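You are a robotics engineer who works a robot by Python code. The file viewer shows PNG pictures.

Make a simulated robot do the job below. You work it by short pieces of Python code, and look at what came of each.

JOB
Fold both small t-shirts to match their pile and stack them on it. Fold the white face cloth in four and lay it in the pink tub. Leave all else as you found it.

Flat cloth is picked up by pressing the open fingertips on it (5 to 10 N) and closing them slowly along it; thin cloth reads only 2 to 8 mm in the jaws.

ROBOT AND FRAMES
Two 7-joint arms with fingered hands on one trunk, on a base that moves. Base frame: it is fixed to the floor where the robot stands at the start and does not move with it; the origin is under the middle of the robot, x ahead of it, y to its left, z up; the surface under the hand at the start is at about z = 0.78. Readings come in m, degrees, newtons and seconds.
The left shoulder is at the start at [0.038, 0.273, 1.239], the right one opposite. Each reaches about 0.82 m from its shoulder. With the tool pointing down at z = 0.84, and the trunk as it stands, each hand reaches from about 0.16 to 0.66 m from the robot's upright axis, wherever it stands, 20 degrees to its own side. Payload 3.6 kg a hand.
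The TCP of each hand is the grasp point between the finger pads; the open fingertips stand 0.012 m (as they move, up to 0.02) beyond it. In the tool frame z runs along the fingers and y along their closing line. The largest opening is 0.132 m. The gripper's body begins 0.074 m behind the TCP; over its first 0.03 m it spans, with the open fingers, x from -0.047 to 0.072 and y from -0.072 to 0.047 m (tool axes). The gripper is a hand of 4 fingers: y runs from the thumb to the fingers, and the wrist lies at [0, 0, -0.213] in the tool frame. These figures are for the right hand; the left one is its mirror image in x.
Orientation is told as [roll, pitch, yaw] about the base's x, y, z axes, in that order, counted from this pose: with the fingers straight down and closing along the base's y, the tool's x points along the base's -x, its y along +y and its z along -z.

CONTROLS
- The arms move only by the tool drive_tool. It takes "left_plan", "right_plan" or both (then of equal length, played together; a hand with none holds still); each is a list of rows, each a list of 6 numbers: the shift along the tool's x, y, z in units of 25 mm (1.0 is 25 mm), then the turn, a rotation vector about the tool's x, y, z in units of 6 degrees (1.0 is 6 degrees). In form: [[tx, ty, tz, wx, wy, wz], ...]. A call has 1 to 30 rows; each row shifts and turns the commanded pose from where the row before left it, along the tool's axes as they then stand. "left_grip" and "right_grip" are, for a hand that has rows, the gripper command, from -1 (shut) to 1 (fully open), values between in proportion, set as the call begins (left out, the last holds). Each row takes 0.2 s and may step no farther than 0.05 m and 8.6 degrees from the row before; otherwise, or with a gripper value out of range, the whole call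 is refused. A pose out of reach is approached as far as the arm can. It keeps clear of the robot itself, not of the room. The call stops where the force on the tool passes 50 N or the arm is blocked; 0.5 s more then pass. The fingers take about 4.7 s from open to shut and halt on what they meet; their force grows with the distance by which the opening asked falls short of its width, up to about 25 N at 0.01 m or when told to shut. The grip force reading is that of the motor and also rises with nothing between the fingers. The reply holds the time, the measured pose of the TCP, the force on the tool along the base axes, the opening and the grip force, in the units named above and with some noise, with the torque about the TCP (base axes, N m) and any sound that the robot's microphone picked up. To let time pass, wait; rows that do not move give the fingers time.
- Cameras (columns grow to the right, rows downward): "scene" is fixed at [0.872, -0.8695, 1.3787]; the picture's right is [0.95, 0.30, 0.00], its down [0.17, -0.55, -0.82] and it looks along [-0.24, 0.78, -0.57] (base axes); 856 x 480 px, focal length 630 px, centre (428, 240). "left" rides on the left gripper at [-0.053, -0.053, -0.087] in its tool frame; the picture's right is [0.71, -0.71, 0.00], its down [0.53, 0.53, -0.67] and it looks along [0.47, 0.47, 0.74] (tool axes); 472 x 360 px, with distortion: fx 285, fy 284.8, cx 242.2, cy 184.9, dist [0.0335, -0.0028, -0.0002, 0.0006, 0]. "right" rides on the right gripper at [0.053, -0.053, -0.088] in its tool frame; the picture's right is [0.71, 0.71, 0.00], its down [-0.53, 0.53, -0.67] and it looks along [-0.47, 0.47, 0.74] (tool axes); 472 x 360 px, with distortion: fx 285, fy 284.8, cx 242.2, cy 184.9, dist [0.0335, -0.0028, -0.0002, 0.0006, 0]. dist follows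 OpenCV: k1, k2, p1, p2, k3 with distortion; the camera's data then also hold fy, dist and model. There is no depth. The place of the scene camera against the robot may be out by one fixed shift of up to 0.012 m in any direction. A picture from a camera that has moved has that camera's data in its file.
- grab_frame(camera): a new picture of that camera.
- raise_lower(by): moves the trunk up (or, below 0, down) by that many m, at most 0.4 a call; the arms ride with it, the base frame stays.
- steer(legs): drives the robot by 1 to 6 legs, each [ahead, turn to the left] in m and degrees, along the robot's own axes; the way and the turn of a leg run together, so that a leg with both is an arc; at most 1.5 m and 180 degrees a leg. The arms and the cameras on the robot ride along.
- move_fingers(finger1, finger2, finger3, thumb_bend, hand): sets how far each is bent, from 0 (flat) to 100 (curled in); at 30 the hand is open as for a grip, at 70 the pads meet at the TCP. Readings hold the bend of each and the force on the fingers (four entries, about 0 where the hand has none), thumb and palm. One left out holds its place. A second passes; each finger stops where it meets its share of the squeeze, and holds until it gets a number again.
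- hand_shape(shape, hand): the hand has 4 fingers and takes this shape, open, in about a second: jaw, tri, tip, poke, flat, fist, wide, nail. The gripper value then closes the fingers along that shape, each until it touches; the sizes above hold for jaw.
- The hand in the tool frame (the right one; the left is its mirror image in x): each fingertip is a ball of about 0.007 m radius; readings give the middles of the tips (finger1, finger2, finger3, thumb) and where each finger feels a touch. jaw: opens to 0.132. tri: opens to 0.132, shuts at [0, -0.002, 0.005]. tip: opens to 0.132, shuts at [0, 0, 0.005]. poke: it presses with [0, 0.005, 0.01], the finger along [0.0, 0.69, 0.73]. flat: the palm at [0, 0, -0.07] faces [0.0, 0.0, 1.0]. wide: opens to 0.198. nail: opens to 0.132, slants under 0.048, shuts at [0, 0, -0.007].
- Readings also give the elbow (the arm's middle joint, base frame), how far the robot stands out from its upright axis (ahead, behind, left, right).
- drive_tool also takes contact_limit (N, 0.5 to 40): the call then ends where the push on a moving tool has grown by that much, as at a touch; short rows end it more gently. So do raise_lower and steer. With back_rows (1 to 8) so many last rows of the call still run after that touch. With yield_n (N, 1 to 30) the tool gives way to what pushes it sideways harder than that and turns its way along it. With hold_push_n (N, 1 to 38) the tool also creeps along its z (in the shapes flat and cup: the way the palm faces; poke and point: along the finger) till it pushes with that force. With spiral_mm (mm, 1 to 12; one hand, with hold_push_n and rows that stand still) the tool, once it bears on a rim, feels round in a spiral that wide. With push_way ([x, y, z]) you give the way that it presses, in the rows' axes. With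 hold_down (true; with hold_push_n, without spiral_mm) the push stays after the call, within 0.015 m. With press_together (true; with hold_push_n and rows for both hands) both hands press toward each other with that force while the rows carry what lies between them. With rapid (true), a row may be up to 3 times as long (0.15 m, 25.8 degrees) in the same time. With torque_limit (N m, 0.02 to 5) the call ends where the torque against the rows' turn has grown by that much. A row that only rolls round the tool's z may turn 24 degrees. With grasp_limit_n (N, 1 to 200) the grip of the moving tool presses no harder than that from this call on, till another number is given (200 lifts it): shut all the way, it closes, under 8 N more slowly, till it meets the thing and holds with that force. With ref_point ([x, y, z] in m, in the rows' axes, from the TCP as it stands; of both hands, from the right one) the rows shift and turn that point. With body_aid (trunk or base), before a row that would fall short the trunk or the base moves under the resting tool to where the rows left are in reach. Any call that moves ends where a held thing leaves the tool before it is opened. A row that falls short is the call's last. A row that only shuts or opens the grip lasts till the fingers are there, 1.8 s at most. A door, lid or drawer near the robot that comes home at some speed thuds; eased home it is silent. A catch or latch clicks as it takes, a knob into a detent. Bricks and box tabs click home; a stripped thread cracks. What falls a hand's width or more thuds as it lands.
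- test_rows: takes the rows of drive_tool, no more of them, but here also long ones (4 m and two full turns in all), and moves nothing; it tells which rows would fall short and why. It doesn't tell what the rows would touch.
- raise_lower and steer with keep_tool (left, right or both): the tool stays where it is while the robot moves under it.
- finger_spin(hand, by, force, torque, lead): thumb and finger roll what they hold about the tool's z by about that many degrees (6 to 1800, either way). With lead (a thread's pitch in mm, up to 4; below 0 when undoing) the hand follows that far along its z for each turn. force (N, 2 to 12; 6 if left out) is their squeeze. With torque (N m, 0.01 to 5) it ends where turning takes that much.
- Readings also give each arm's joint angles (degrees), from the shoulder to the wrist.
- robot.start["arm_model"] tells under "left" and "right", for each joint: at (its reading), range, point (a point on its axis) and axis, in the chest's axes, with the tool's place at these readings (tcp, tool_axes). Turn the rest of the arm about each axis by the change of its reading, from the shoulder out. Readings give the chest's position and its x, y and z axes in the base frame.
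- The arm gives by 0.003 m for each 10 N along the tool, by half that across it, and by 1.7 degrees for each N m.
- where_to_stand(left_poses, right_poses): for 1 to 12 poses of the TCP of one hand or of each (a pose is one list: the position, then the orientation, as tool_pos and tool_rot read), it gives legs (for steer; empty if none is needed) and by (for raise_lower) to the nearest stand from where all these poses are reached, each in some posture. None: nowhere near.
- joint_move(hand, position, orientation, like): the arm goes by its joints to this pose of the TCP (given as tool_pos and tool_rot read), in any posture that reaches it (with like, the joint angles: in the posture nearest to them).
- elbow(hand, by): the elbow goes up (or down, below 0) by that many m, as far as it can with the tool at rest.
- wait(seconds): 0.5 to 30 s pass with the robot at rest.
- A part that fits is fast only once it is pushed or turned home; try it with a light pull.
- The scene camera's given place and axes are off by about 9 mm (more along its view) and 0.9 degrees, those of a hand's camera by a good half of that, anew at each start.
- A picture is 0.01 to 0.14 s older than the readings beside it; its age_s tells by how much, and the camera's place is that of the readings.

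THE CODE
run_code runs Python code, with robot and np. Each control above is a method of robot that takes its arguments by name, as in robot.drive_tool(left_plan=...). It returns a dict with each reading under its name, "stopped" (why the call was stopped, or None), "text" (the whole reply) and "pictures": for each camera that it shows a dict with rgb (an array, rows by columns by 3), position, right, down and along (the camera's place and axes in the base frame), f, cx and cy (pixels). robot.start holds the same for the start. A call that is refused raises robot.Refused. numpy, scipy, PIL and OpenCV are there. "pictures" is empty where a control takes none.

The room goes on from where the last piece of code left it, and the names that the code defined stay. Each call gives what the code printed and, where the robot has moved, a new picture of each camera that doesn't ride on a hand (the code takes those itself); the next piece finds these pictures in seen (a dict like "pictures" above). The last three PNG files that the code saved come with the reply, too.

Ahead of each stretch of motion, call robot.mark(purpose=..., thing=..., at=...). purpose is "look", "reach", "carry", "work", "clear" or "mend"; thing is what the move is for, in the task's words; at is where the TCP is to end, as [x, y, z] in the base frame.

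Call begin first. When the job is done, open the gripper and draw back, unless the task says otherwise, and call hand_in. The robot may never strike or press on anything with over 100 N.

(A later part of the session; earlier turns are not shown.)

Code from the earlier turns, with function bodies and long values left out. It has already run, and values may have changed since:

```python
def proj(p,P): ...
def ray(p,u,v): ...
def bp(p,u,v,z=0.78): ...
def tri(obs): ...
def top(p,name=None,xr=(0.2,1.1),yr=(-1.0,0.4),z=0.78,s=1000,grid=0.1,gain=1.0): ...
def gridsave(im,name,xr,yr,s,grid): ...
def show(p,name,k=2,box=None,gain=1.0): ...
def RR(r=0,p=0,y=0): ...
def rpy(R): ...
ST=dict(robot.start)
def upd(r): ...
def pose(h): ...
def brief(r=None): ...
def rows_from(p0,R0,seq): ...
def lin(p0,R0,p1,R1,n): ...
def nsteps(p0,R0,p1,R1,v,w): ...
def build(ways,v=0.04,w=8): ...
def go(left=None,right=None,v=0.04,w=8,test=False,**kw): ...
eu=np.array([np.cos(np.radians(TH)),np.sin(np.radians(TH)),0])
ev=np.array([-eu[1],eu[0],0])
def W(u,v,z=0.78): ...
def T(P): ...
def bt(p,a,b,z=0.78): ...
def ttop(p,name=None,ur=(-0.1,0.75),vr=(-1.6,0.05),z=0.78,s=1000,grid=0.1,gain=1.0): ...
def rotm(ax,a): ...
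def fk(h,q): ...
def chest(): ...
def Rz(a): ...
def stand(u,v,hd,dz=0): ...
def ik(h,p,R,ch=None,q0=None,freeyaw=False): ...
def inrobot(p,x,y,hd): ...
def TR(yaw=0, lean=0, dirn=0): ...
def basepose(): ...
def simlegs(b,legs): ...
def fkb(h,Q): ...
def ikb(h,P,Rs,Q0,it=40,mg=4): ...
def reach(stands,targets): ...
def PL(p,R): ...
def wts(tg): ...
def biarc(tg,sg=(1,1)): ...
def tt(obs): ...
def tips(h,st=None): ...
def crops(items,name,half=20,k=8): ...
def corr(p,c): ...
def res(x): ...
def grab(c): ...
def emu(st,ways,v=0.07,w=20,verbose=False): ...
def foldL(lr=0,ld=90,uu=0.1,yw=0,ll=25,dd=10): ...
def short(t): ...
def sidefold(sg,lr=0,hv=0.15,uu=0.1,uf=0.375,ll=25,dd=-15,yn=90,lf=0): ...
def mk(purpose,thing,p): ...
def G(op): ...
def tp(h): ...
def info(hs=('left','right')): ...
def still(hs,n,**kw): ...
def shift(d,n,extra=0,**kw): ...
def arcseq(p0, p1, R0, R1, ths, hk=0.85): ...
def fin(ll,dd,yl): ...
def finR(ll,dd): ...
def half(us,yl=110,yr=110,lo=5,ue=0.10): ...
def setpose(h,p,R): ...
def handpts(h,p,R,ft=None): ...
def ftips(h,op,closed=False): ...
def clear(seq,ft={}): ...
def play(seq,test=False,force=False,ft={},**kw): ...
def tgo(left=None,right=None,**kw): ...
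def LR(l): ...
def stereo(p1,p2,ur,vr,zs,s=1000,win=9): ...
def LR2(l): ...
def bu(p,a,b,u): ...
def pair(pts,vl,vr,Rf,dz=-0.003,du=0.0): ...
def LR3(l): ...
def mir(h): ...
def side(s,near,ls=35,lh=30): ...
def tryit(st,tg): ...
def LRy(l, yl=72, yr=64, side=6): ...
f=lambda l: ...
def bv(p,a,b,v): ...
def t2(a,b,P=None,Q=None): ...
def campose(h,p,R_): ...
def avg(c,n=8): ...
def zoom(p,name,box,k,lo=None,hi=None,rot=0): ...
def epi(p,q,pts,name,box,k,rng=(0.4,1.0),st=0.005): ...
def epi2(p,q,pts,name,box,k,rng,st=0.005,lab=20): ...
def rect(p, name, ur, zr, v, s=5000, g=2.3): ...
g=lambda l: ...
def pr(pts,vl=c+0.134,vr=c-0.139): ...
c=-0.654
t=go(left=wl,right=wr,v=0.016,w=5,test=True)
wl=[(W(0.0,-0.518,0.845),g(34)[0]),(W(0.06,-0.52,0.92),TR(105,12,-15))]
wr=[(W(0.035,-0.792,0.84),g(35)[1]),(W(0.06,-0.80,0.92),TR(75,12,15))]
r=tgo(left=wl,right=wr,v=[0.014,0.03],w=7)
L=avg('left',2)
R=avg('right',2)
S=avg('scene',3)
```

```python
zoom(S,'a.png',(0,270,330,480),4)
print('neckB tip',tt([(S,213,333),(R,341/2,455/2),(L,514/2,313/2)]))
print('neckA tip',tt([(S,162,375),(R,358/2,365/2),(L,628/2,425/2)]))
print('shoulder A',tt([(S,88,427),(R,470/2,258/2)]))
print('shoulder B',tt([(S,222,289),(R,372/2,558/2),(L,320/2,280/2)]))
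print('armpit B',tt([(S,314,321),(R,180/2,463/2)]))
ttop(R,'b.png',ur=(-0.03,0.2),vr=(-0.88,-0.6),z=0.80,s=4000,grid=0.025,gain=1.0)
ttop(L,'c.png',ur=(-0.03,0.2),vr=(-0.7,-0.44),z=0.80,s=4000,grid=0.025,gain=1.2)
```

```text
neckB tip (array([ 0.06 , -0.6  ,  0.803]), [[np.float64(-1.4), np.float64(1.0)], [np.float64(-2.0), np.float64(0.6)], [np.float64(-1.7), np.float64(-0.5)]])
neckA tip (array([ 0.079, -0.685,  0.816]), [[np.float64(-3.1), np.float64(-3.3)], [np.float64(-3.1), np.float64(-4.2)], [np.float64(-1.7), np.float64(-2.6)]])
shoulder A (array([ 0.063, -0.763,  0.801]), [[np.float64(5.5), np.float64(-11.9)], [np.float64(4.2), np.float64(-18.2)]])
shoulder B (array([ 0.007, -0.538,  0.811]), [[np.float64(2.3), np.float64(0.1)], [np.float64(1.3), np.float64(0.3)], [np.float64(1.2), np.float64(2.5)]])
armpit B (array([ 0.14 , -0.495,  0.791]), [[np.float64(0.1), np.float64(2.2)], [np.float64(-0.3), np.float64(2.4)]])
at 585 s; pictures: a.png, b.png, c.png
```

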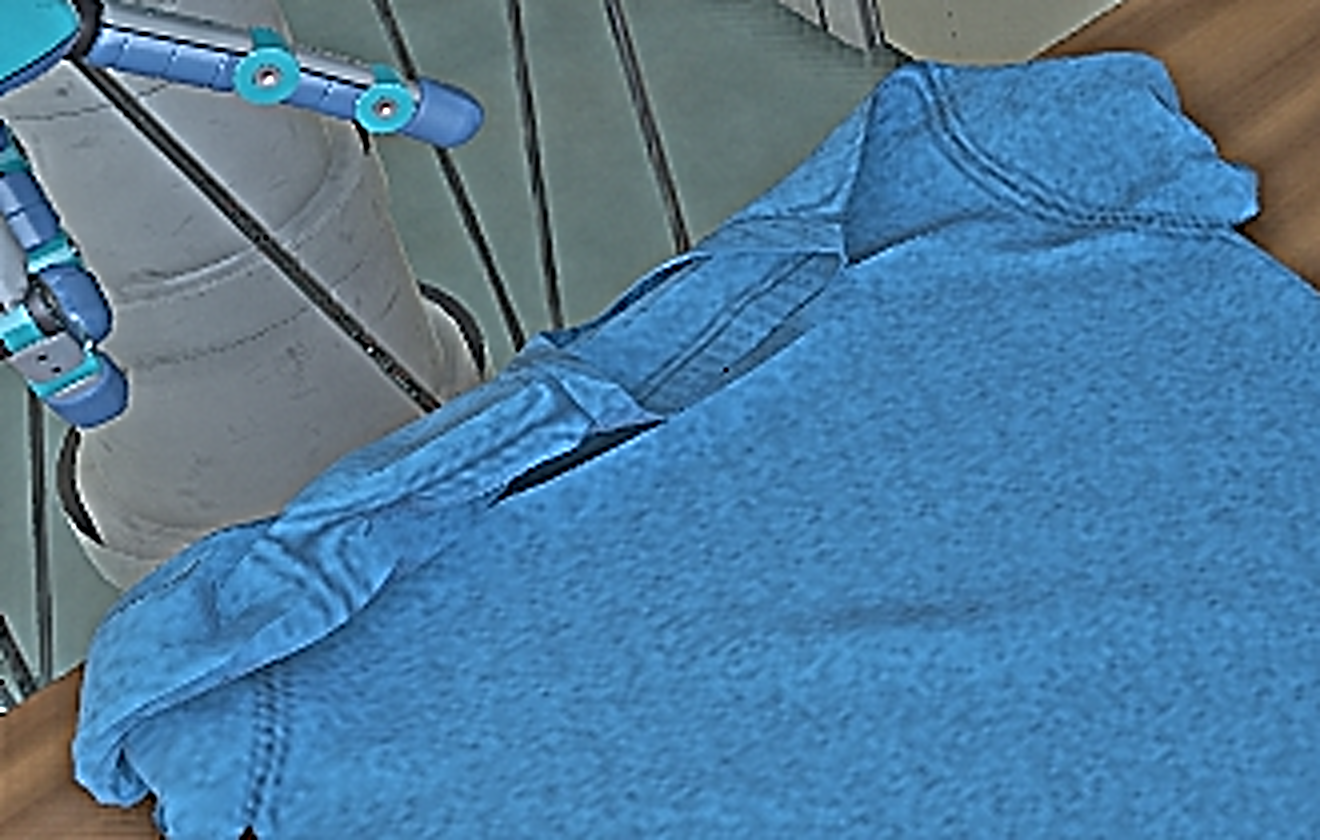

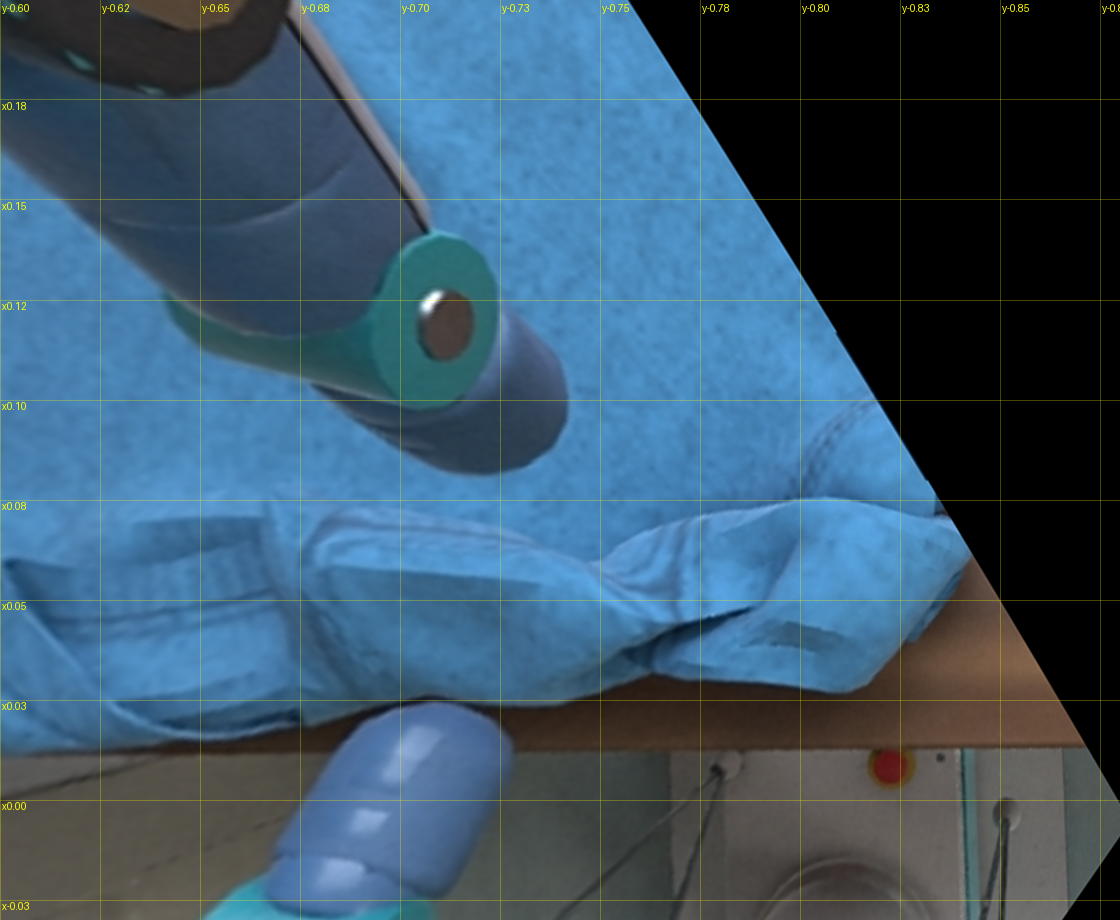

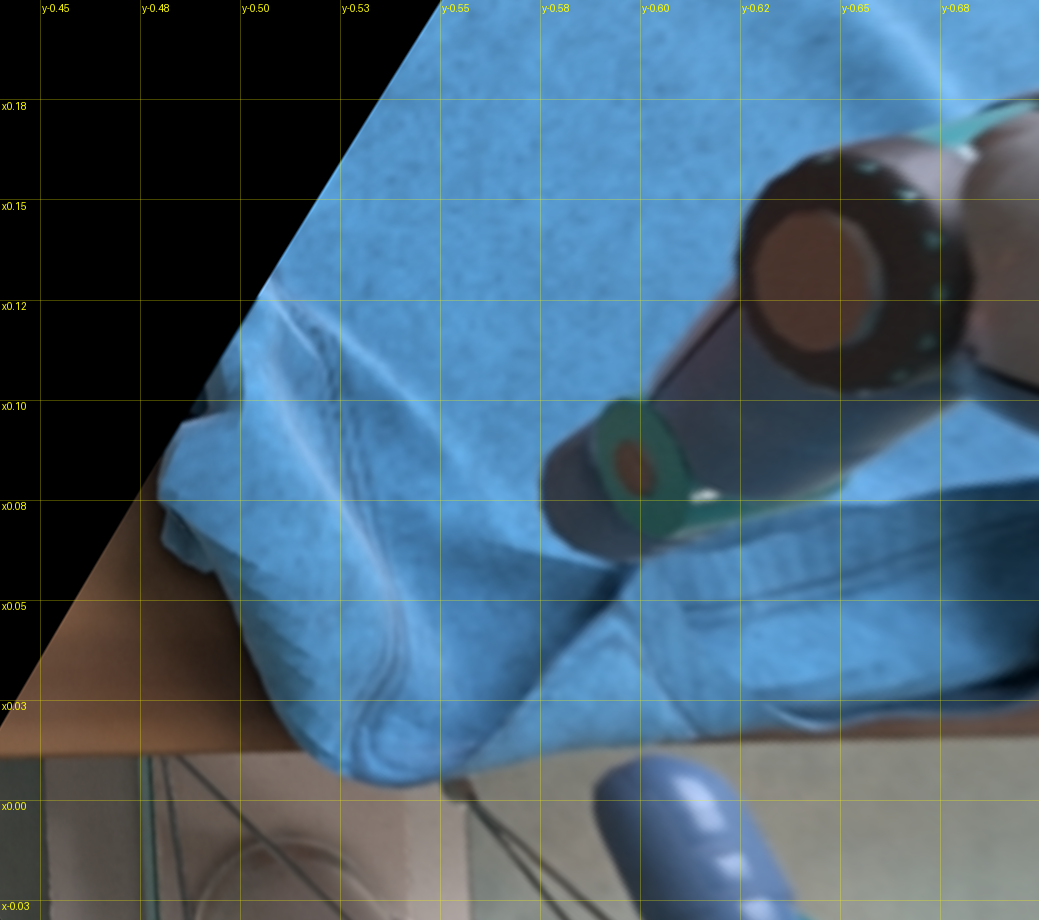

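```python
mk('mend','blue t-shirt',W(-0.03,-0.73,0.815))
ft={'right':ftips('right',0.095)}
wr=[(W(0.10,-0.745,0.875),TR(150,2,0)),(W(0.105,-0.732,0.803),TR(180,3,180))]
wl=[(W(0.10,-0.49,0.92),TR(135,4,0)),(W(0.13,-0.48,0.92),TR(160,2,0))]
sw=[(W(0.06,-0.732,0.806),None),(W(0.02,-0.732,0.816),None),(W(-0.03,-0.732,0.812),None)]
t=go(left=wl+[wl[-1]]*3,right=wr+sw,test=True,ft=ft)
if 'every row' in t['text']:
    r=go(left=wl,right=wr,v=[0.03,0.02],w=8.2,right_grip=G(0.095),ft=ft)
    r=go(right=sw,v=0.012);info()
    R=avg('right',2);S=avg('scene',3);L=avg('left',2)
    show(L,'a.png',2,gain=1.3);show(R,'b.png',2);zoom(S,'c.png',(0,270,330,480),4)
```

```text
clear hands 0.081 lowL 0.904 lowR 0.791 wall 0.379 back 0.461
every row is in reach
left fingertips at the last pose, as now bent (base frame): [[0.46, -0.226, 0.926], [0.52, -0.304, 0.914], [0.607, -0.351, 0.933], [0.546, -0.273, 0.915]]
right fingertips at the last pose, as now bent (base frame): [[0.385, -0.501, 0.816], [0.288, -0.487, 0.807], [0.205, -0.434, 0.828], [0.302, -0.449, 0.808]]
left [ 0.1308 -0.4795  0.9192] F [-0.1, 0.2, 0.1] gap 0.0272 gf 0.0 ff [0.0, 0.0, 0.1, 0.0, 0.1, 0.1] j [ 123   44 -127   99  -55   50  121]
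right [-0.0294 -0.7319  0.8117] F [-0.1, 0.0, 0.1] gap 0.0928 gf 0.1 ff [0.1, 0.0, 0.0, 0.0, 0.0, 0.1] j [  95   34 -101  120  -94   62   16]
at 592 s; pictures: scene, a.png, b.png, c.png
```

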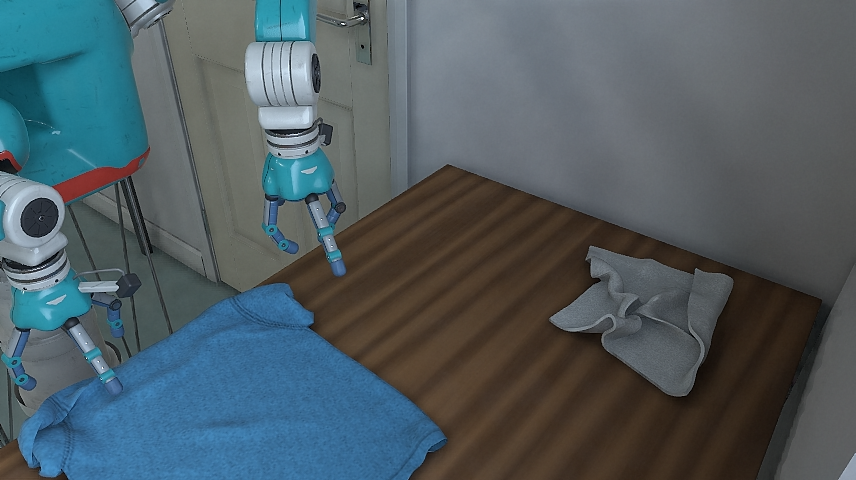

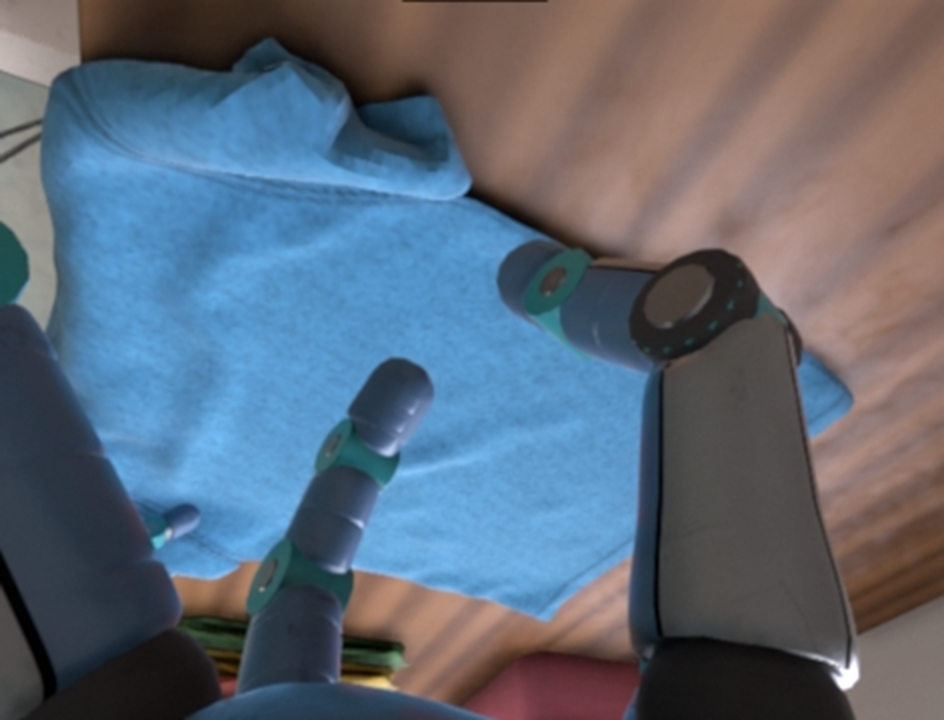

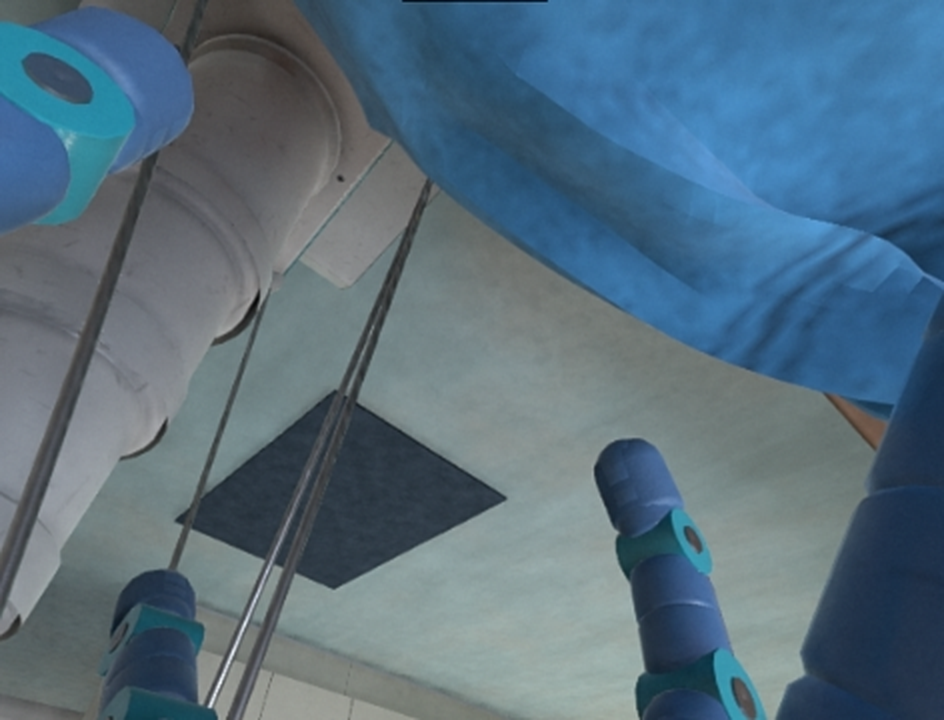

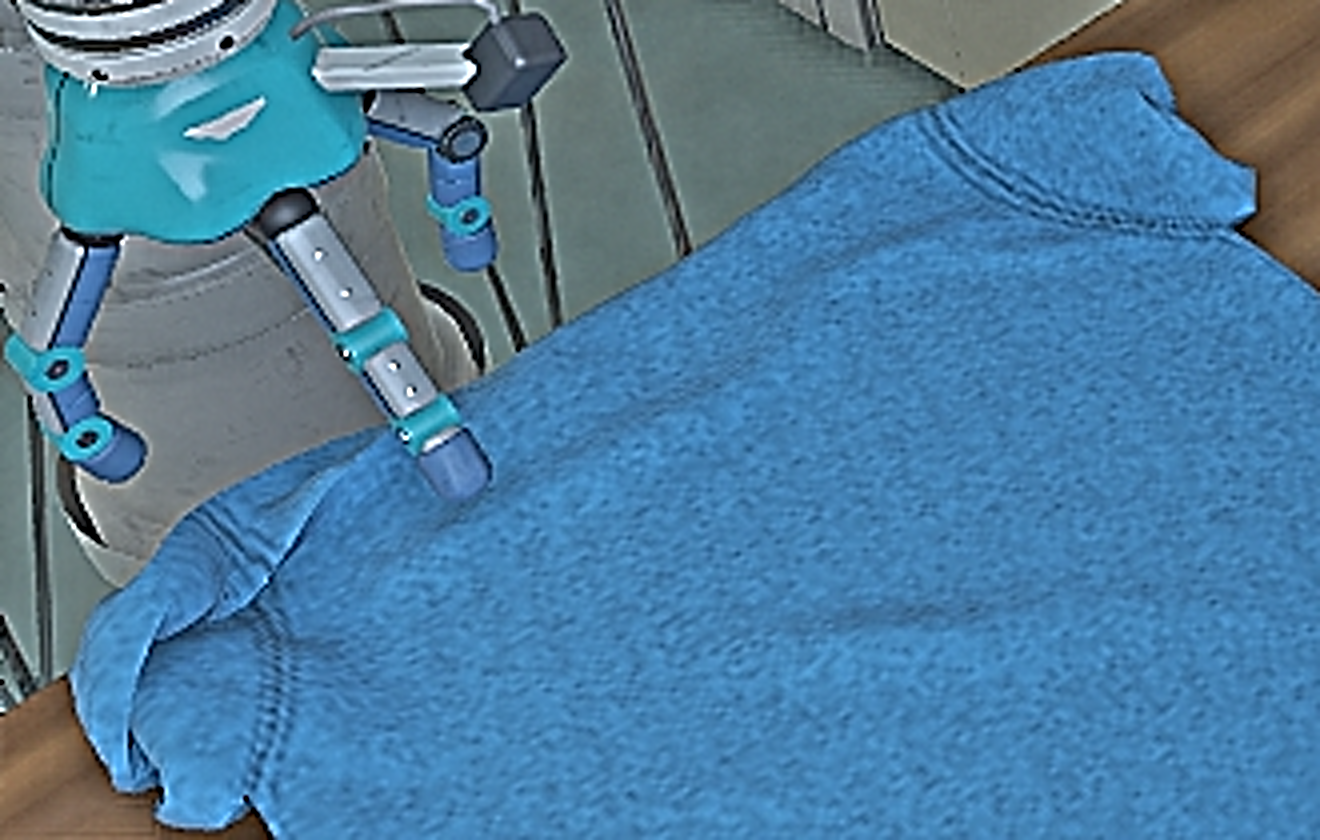

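```python
mk('mend','blue t-shirt',W(0.0,-0.79,0.81))
r=tgo(right=[(W(-0.02,-0.735,0.85),None),(W(0.085,-0.755,0.862),TR(180,2,180))],v=0.028);info(['right'])
R=avg('right',2);S=avg('scene',3)
show(R,'b.png',2)
ttop(R,'a.png',ur=(-0.05,0.18),vr=(-0.92,-0.66),z=0.795,s=4000,grid=0.025,gain=1.0)
ttop(S,'c.png',ur=(-0.05,0.18),vr=(-0.92,-0.66),z=0.795,s=4000,grid=0.025,gain=1.3)
```

```text
clear hands 0.130 lowL 0.906 lowR 0.805 wall 0.379 back 0.460
right [ 0.085  -0.7542  0.8622] F [-0.4, 0.1, 0.3] gap 0.0928 gf 0.1 ff [0.0, 0.1, 0.0, 0.0, 0.1, 0.0] j [ 97  41 -96 103 -81  68 -10]
at 594 s; pictures: scene, b.png, a.png, c.png
```

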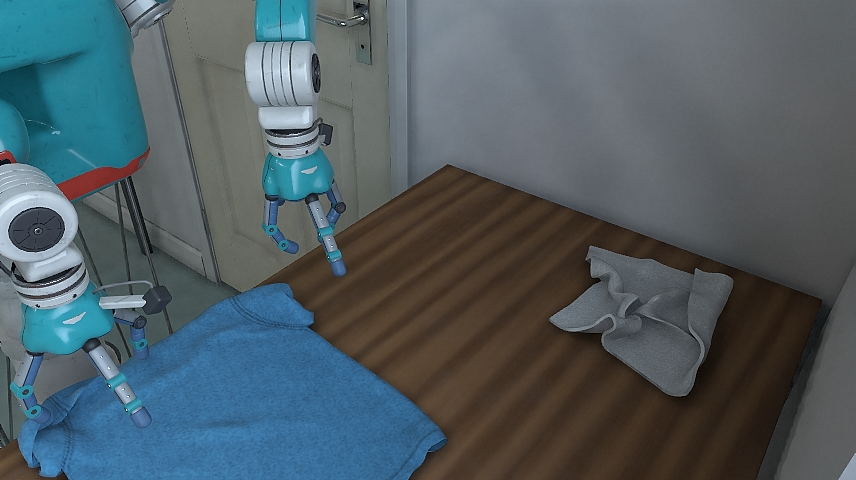

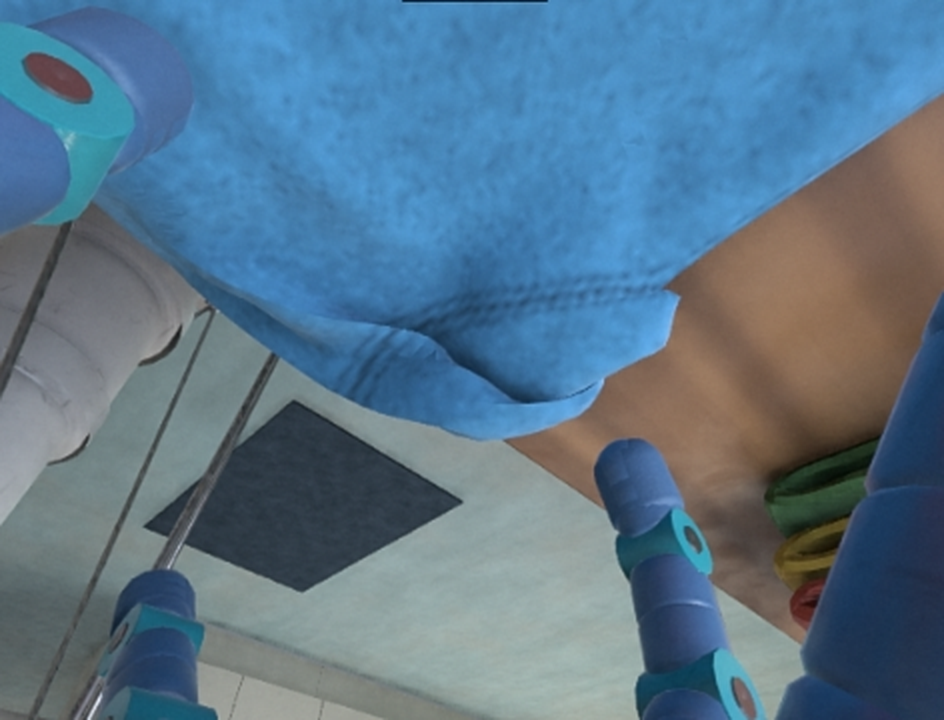

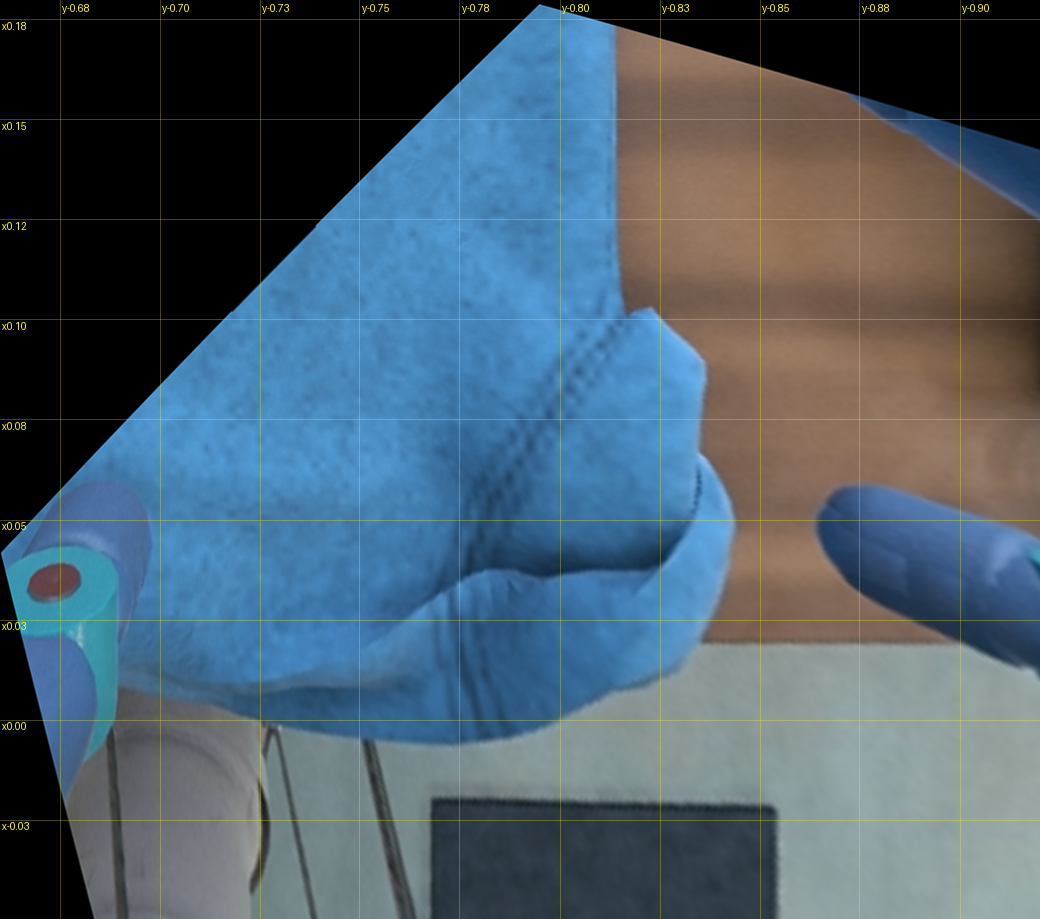

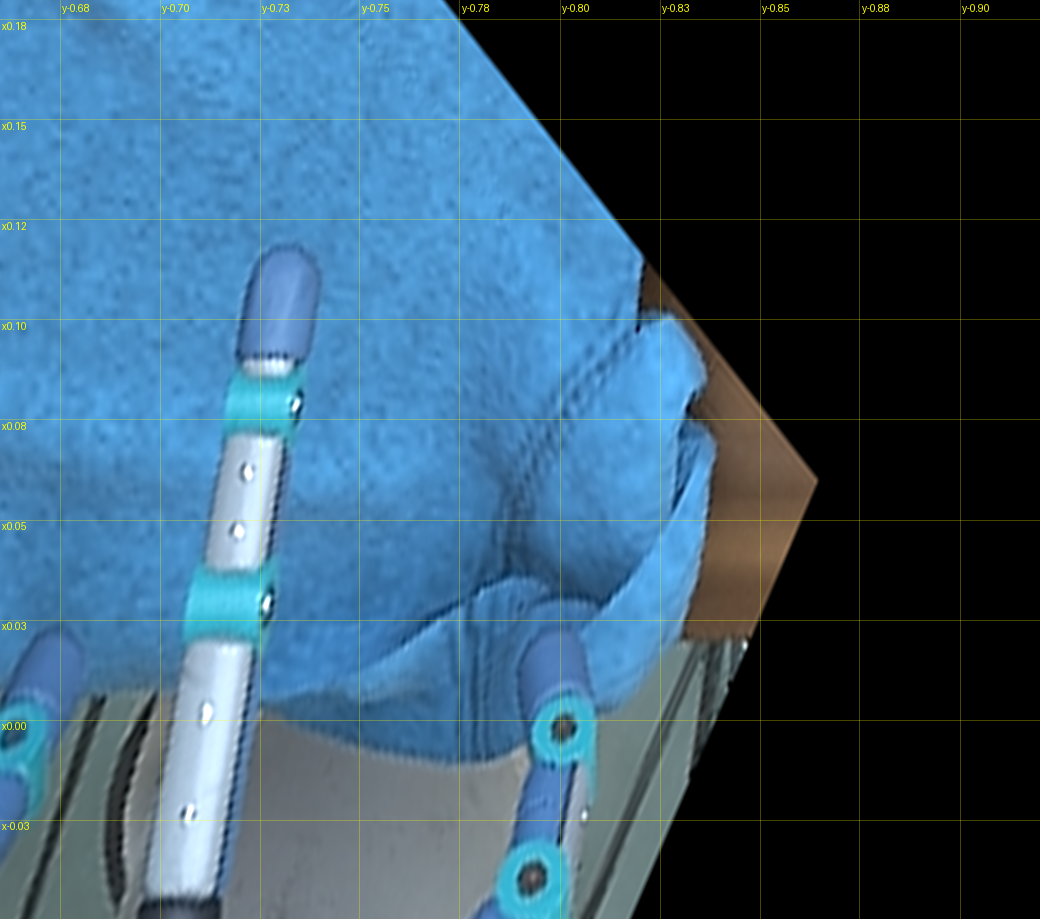

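```python
L=avg('left',3)
print('hem R',bt(L,548/2,618/2,0.785),'hem L',bt(L,853/2,402/2,0.785),bt(S,446,441,0.785),'armpit L',bt(L,470/2,196/2,0.787),'armpit R',bt(L,242/2,562/2,0.787))
b=basepose();print(b,simlegs(b,[[0.15*1.05,7.5]]))
mk('reach','blue t-shirt',W(0.365,-0.555,0.80))
r=tgo(left=[(W(0.18,-0.55,0.90),TR(175,4,0))],right=[(W(0.18,-0.83,0.90),TR(170,4,0))],v=0.03,right_grip=G(0.04),left_grip=G(0.03))
r=upd(robot.steer(legs=[[0.149,7.5]]));print(r['stopped'],basepose());info()
L=avg('left',2);R=avg('right',2);S=avg('scene',2)
ttop(L,'a.png',ur=(0.0,0.46),vr=(-0.92,-0.44),z=0.785,s=2000,grid=0.05,gain=1.3)
ttop(R,'b.png',ur=(0.0,0.46),vr=(-0.92,-0.44),z=0.785,s=2000,grid=0.05,gain=1.0)
```

```text
hem R [ 0.3721 -0.8464  0.785 ] hem L [ 0.3947 -0.5334  0.785 ] [ 0.3916 -0.5352  0.785 ] armpit L [ 0.1454 -0.506   0.787 ] armpit R [ 0.1086 -0.8397  0.787 ]
[-0.33927558 -0.66443396  2.5       ] [-0.18282346 -0.64729967 10.        ]
clear hands 0.144 lowL 0.887 lowR 0.852 wall 0.385 back 0.406
None [-0.19012089 -0.65697499  9.8       ]
left [ 0.3113 -0.474   0.9001] F [-0.2, 0.5, -0.3] gap 0.0307 gf 0.1 ff [0.0, 0.0, 0.0, 0.0, 0.0, 0.0] j [ 118   28 -125   81  -49   52  135]
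right [ 0.3454 -0.7531  0.8988] F [-0.5, 0.2, -0.3] gap 0.0394 gf 0.0 ff [0.1, 0.1, 0.0, 0.0, 0.1, 0.0] j [ 98  50 -97  93 -80  69 -18]
at 598 s; pictures: scene, a.png, b.png
```

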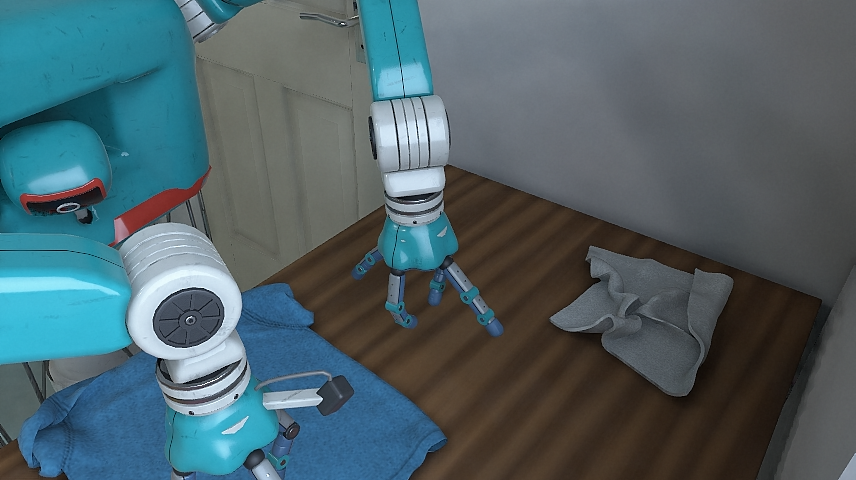

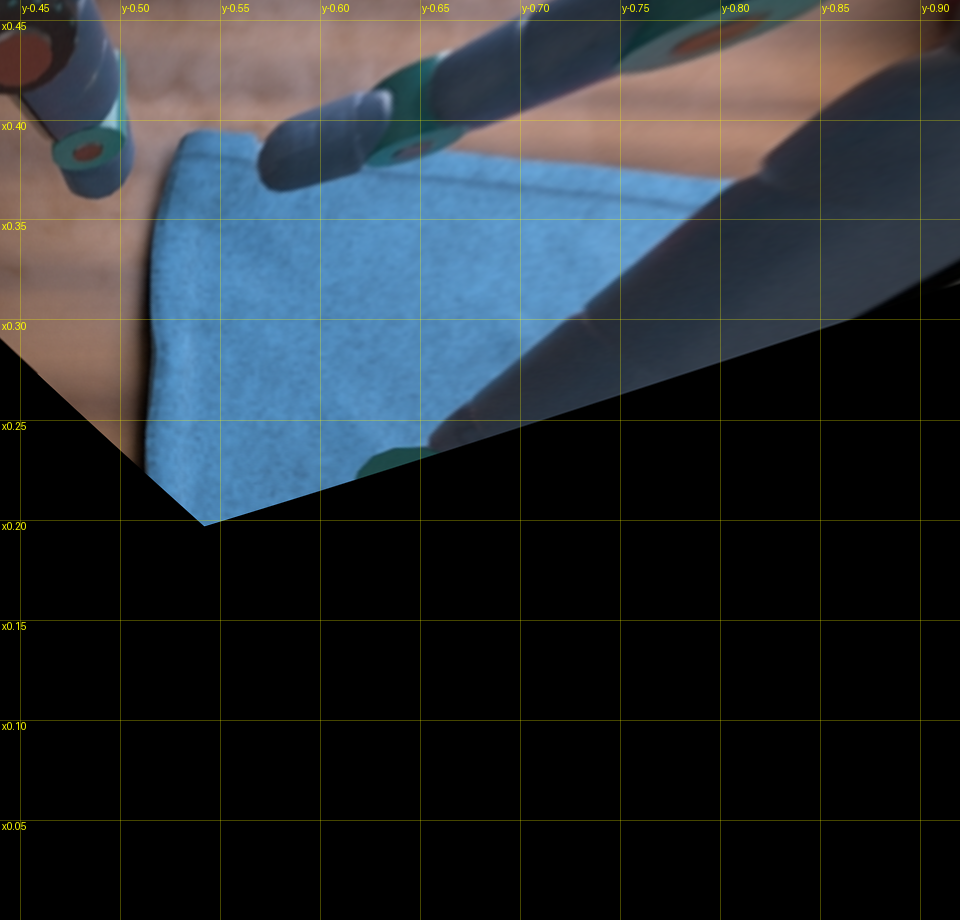

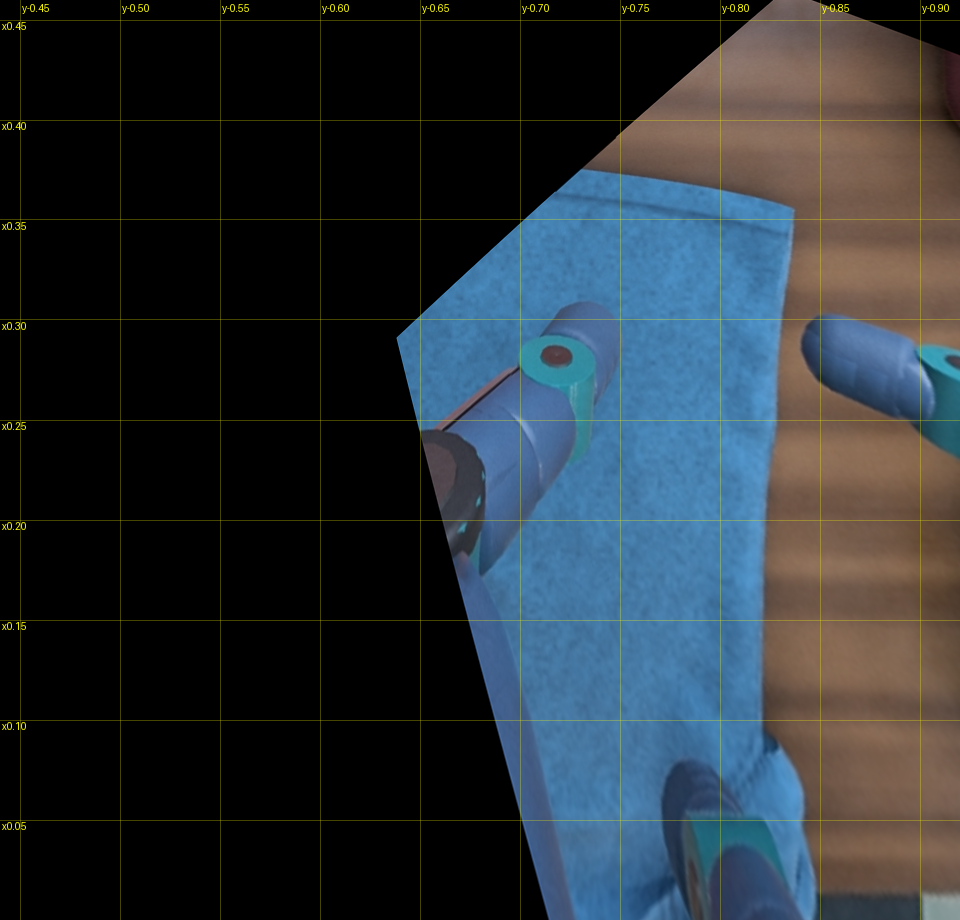

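```python
mk('reach','blue t-shirt',W(0.37,-0.548,0.80))
wl=[(W(0.368,-0.546,0.84),TR(177,4,-4)),(W(0.368,-0.547,0.801),None)]
wr=[(W(0.338,-0.80,0.84),TR(175,3,0)),(W(0.338,-0.80,0.797),None)]
t=go(left=wl+[(W(0.392,-0.537,0.796),None)],right=wr+[(W(0.394,-0.782,0.792),None)],test=True)
assert 'every row' in t['text']
r=go(left=wl,right=wr,v=[0.025,0.016])
r=still(['left','right'],7,hold_push_n=6);info()
r=shift({'left':-0.011*ev,'right':0*ev},5,extra=3,hold_push_n=6,left_grip=-1);info()
mk('work','blue t-shirt',W(0.392,-0.537,0.796))
r=shift({'left':0.023*eu+0.024*ev,'right':0.056*eu+0.018*ev},8,hold_push_n=3);info()
L=avg('left',2);R=avg('right',2);S=avg('scene',3)
show(L,'a.png',2,gain=1.2);show(R,'b.png',2)
ttop(S,'c.png',ur=(-0.06,0.5),vr=(-0.92,-0.38),z=0.787,s=1800,grid=0.05,gain=1.3)
```

```text
clear hands 0.110 lowL 0.783 lowR 0.779 wall 0.403 back 0.193
every row is in reach
left fingertips at the last pose, as now bent (base frame): [[0.67, -0.395, 0.799], [0.75, -0.454, 0.791], [0.846, -0.472, 0.813], [0.767, -0.414, 0.791]]
right fingertips at the last pose, as now bent (base frame): [[0.761, -0.704, 0.806], [0.664, -0.688, 0.787], [0.592, -0.624, 0.793], [0.687, -0.639, 0.787]]
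left [ 0.3683 -0.5478  0.7944] F [-0.5, 0.1, 6.6] gap 0.031 gf 0.1 ff [0.0, 0.0, 0.0, 0.0, 0.0, 0.1] j [ 100    6 -122   43  -50   58  122]
right [ 0.3381 -0.8002  0.7908] F [-1.8, -0.4, 5.9] gap 0.0406 gf 0.1 ff [0.0, 0.1, 0.1, 0.0, 0.0, 0.1] j [  87   51 -102   93  -89   60  -16]
left [ 0.3681 -0.558   0.7957] F [-0.2, 0.3, 5.4] gap 0.0 gf 24.7 ff [0.0, 0.1, 0.0, 0.0, 0.0, 0.0] j [ 100    4 -122   41  -49   59  122]
right [ 0.3381 -0.8003  0.7912] F [-1.6, -0.1, 7.3] gap 0.039 gf 0.0 ff [0.1, 0.1, 0.1, 0.0, 0.0, 0.0] j [  87   51 -102   93  -89   60  -16]
left [ 0.39   -0.5336  0.7963] F [-1.3, -0.2, 2.8] gap 0.0 gf 24.8 ff [0.0, 0.0, 0.1, 0.0, 0.1, 0.0] j [  95    2 -120   27  -48   65  114]
right [ 0.3939 -0.7825  0.7912] F [-1.2, 0.4, 1.2] gap 0.0403 gf 0.1 ff [0.0, 0.0, 0.0, 0.0, 0.0, 0.0] j [ 86  43 -98  75 -84  63 -27]
at 606 s; pictures: scene, a.png, b.png, c.png
```

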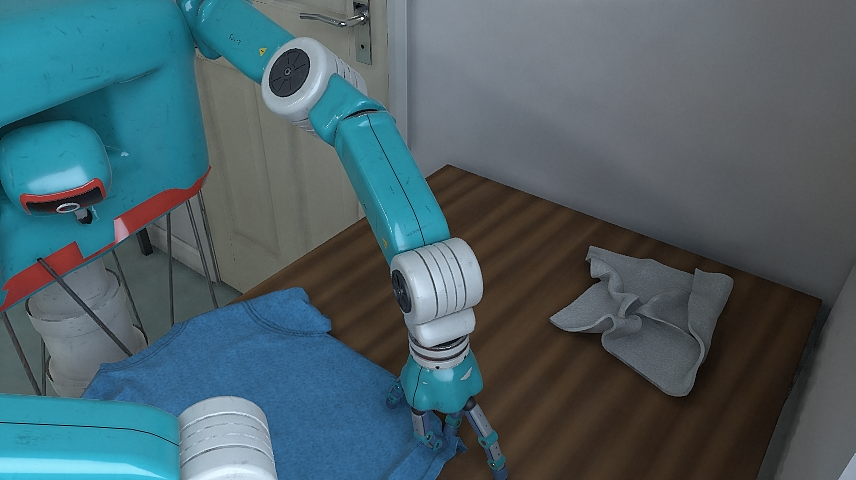

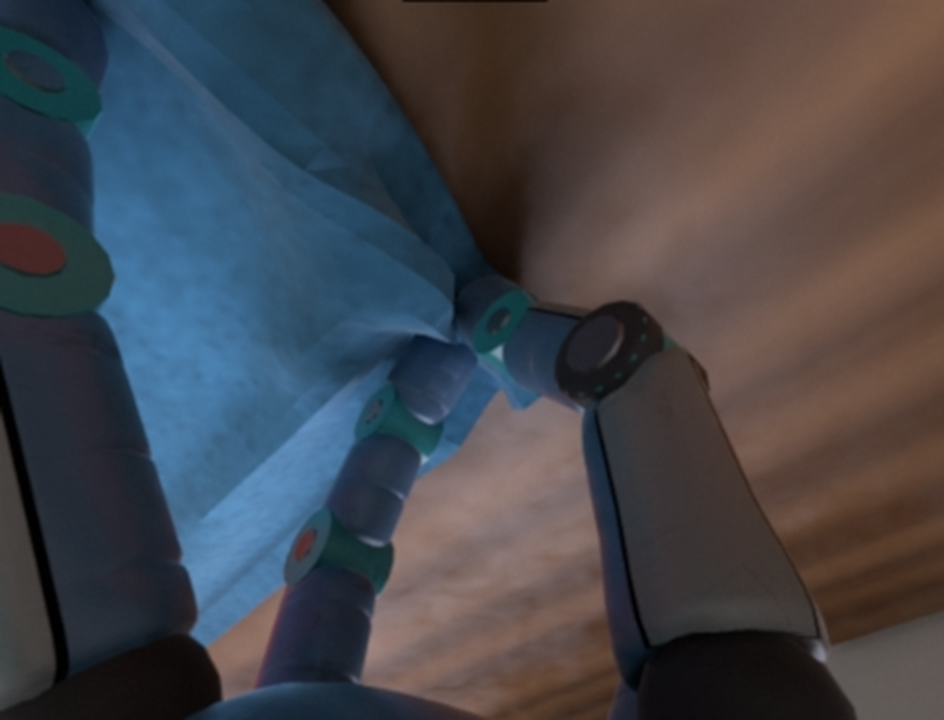

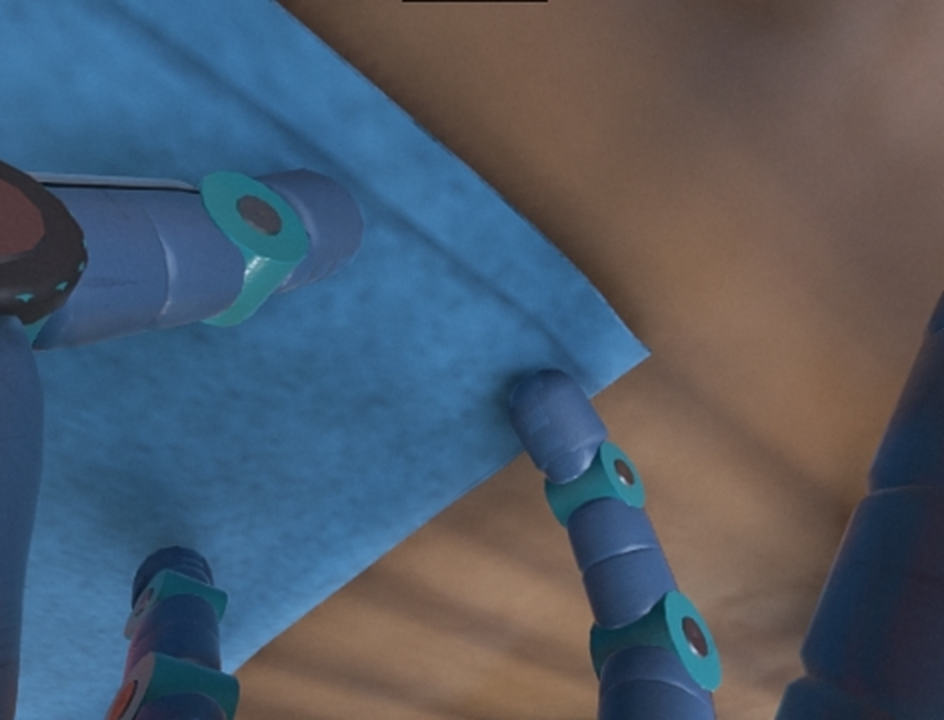

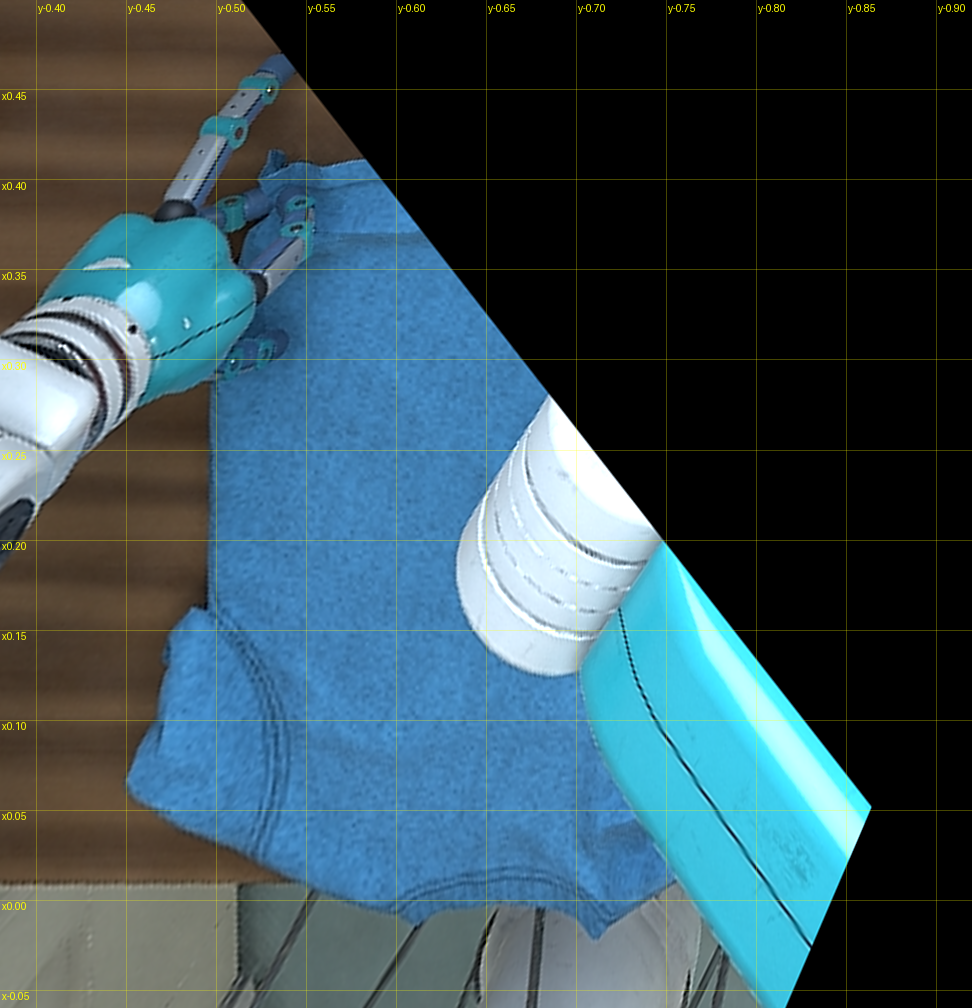

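```python
c=-0.657
mk('reach','blue t-shirt',W(0.10,-0.495,0.803))
r=tgo(right=[(W(0.385,-0.78,0.83),None),(W(0.20,-0.70,0.885),TR(176)),(W(0.105,-0.56,0.885),TR(176))],v=[0.02,0.04,0.04],right_grip=G(0.03))
Ra=avg('right',2)
r=tgo(right=[(W(0.10,-0.495,0.862),TR(176))],v=0.03);info()
R=avg('right',3);S=avg('scene',3)
show(R,'b.png',2);show(Ra,'c.png',2)
ttop(R,'a.png',ur=(-0.02,0.2),vr=(-0.66,-0.42),z=0.795,s=4000,grid=0.025,gain=1.0)
```

```text
clear hands 0.062 lowL 0.782 lowR 0.785 wall 0.448 back 0.195
clear hands 0.112 lowL 0.782 lowR 0.849 wall 0.417 back 0.218
Traceback (most recent call last):
  File "code197", line 5, in <module>
    r=tgo(right=[(W(0.10,-0.495,0.862),TR(176))],v=0.03);info()
  File "code53", line 44, in tgo
    if 'every row' not in t['text']: raise Exception(t['text'])
                                     ^^^^^^^^^^^^^^^^^^^^^^^^^^
Exception: right hand would fall short: row 2, 3 (row 2: the arm would meet the other arm; short by 0.019 m and 0.0 degrees; the last pose is in reach with the trunk moved by 0.05 m; with body_aid the robot looks for a place from which the rows are in reach)
right fingertips at the last pose, as now bent (base frame): [[0.584, -0.329, 0.868], [0.492, -0.311, 0.857], [0.416, -0.253, 0.868], [0.51, -0.271, 0.857]]
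at 609 s; pictures: scene
```

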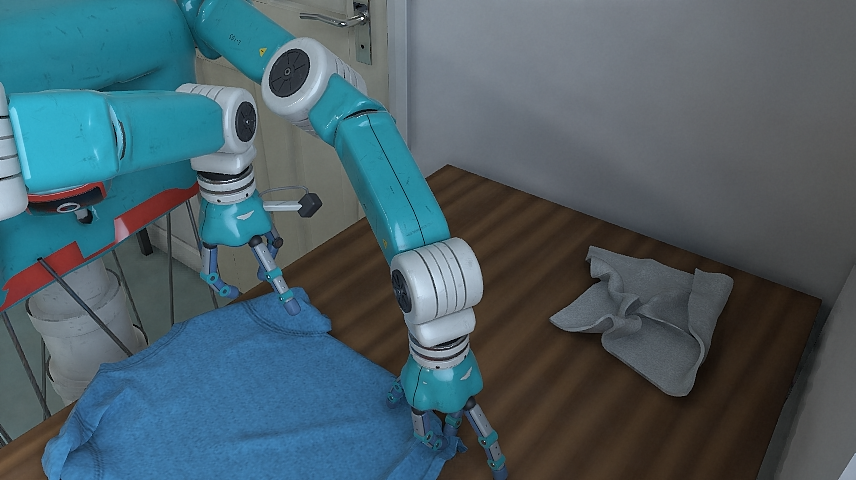

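```python
print(T(ST['left_elbow']))
for nm,wr in dict(a=[(W(0.10,-0.50,0.835),TR(176)),(W(0.10,-0.495,0.803),TR(176))],b=[(W(0.10,-0.50,0.84),TR(176,5,70)),(W(0.10,-0.495,0.803),TR(176,4,70))],c=[(W(0.10,-0.50,0.84),TR(176,7,90)),(W(0.10,-0.495,0.803),TR(176,4,90))]).items():
    seq=build({'right':wr},0.02,8);print(nm,robot.test_rows(right_plan=rows_from(*pose('right'),seq['right']))['text'].split('\n')[0][:150])
S=avg('scene',4);zoom(S,'a.png',(200,260,380,380),7)
ttop(S,'c.png',ur=(-0.06,0.5),vr=(-0.92,-0.38),z=0.787,s=1800,grid=0.05,gain=1.3)
R=avg('right',2);show(R,'b.png',2)
```

```text
[ 0.11900286 -0.43158722  1.0978    ]
a right hand would fall short: row 3, 4 (row 3: the arm would meet the other arm; short by 0.02 m and 0.0 degrees; another posture of the arm reaches th
b every row is in reach
c every row is in reach
at 609 s; pictures: scene, a.png, c.png, b.png
```

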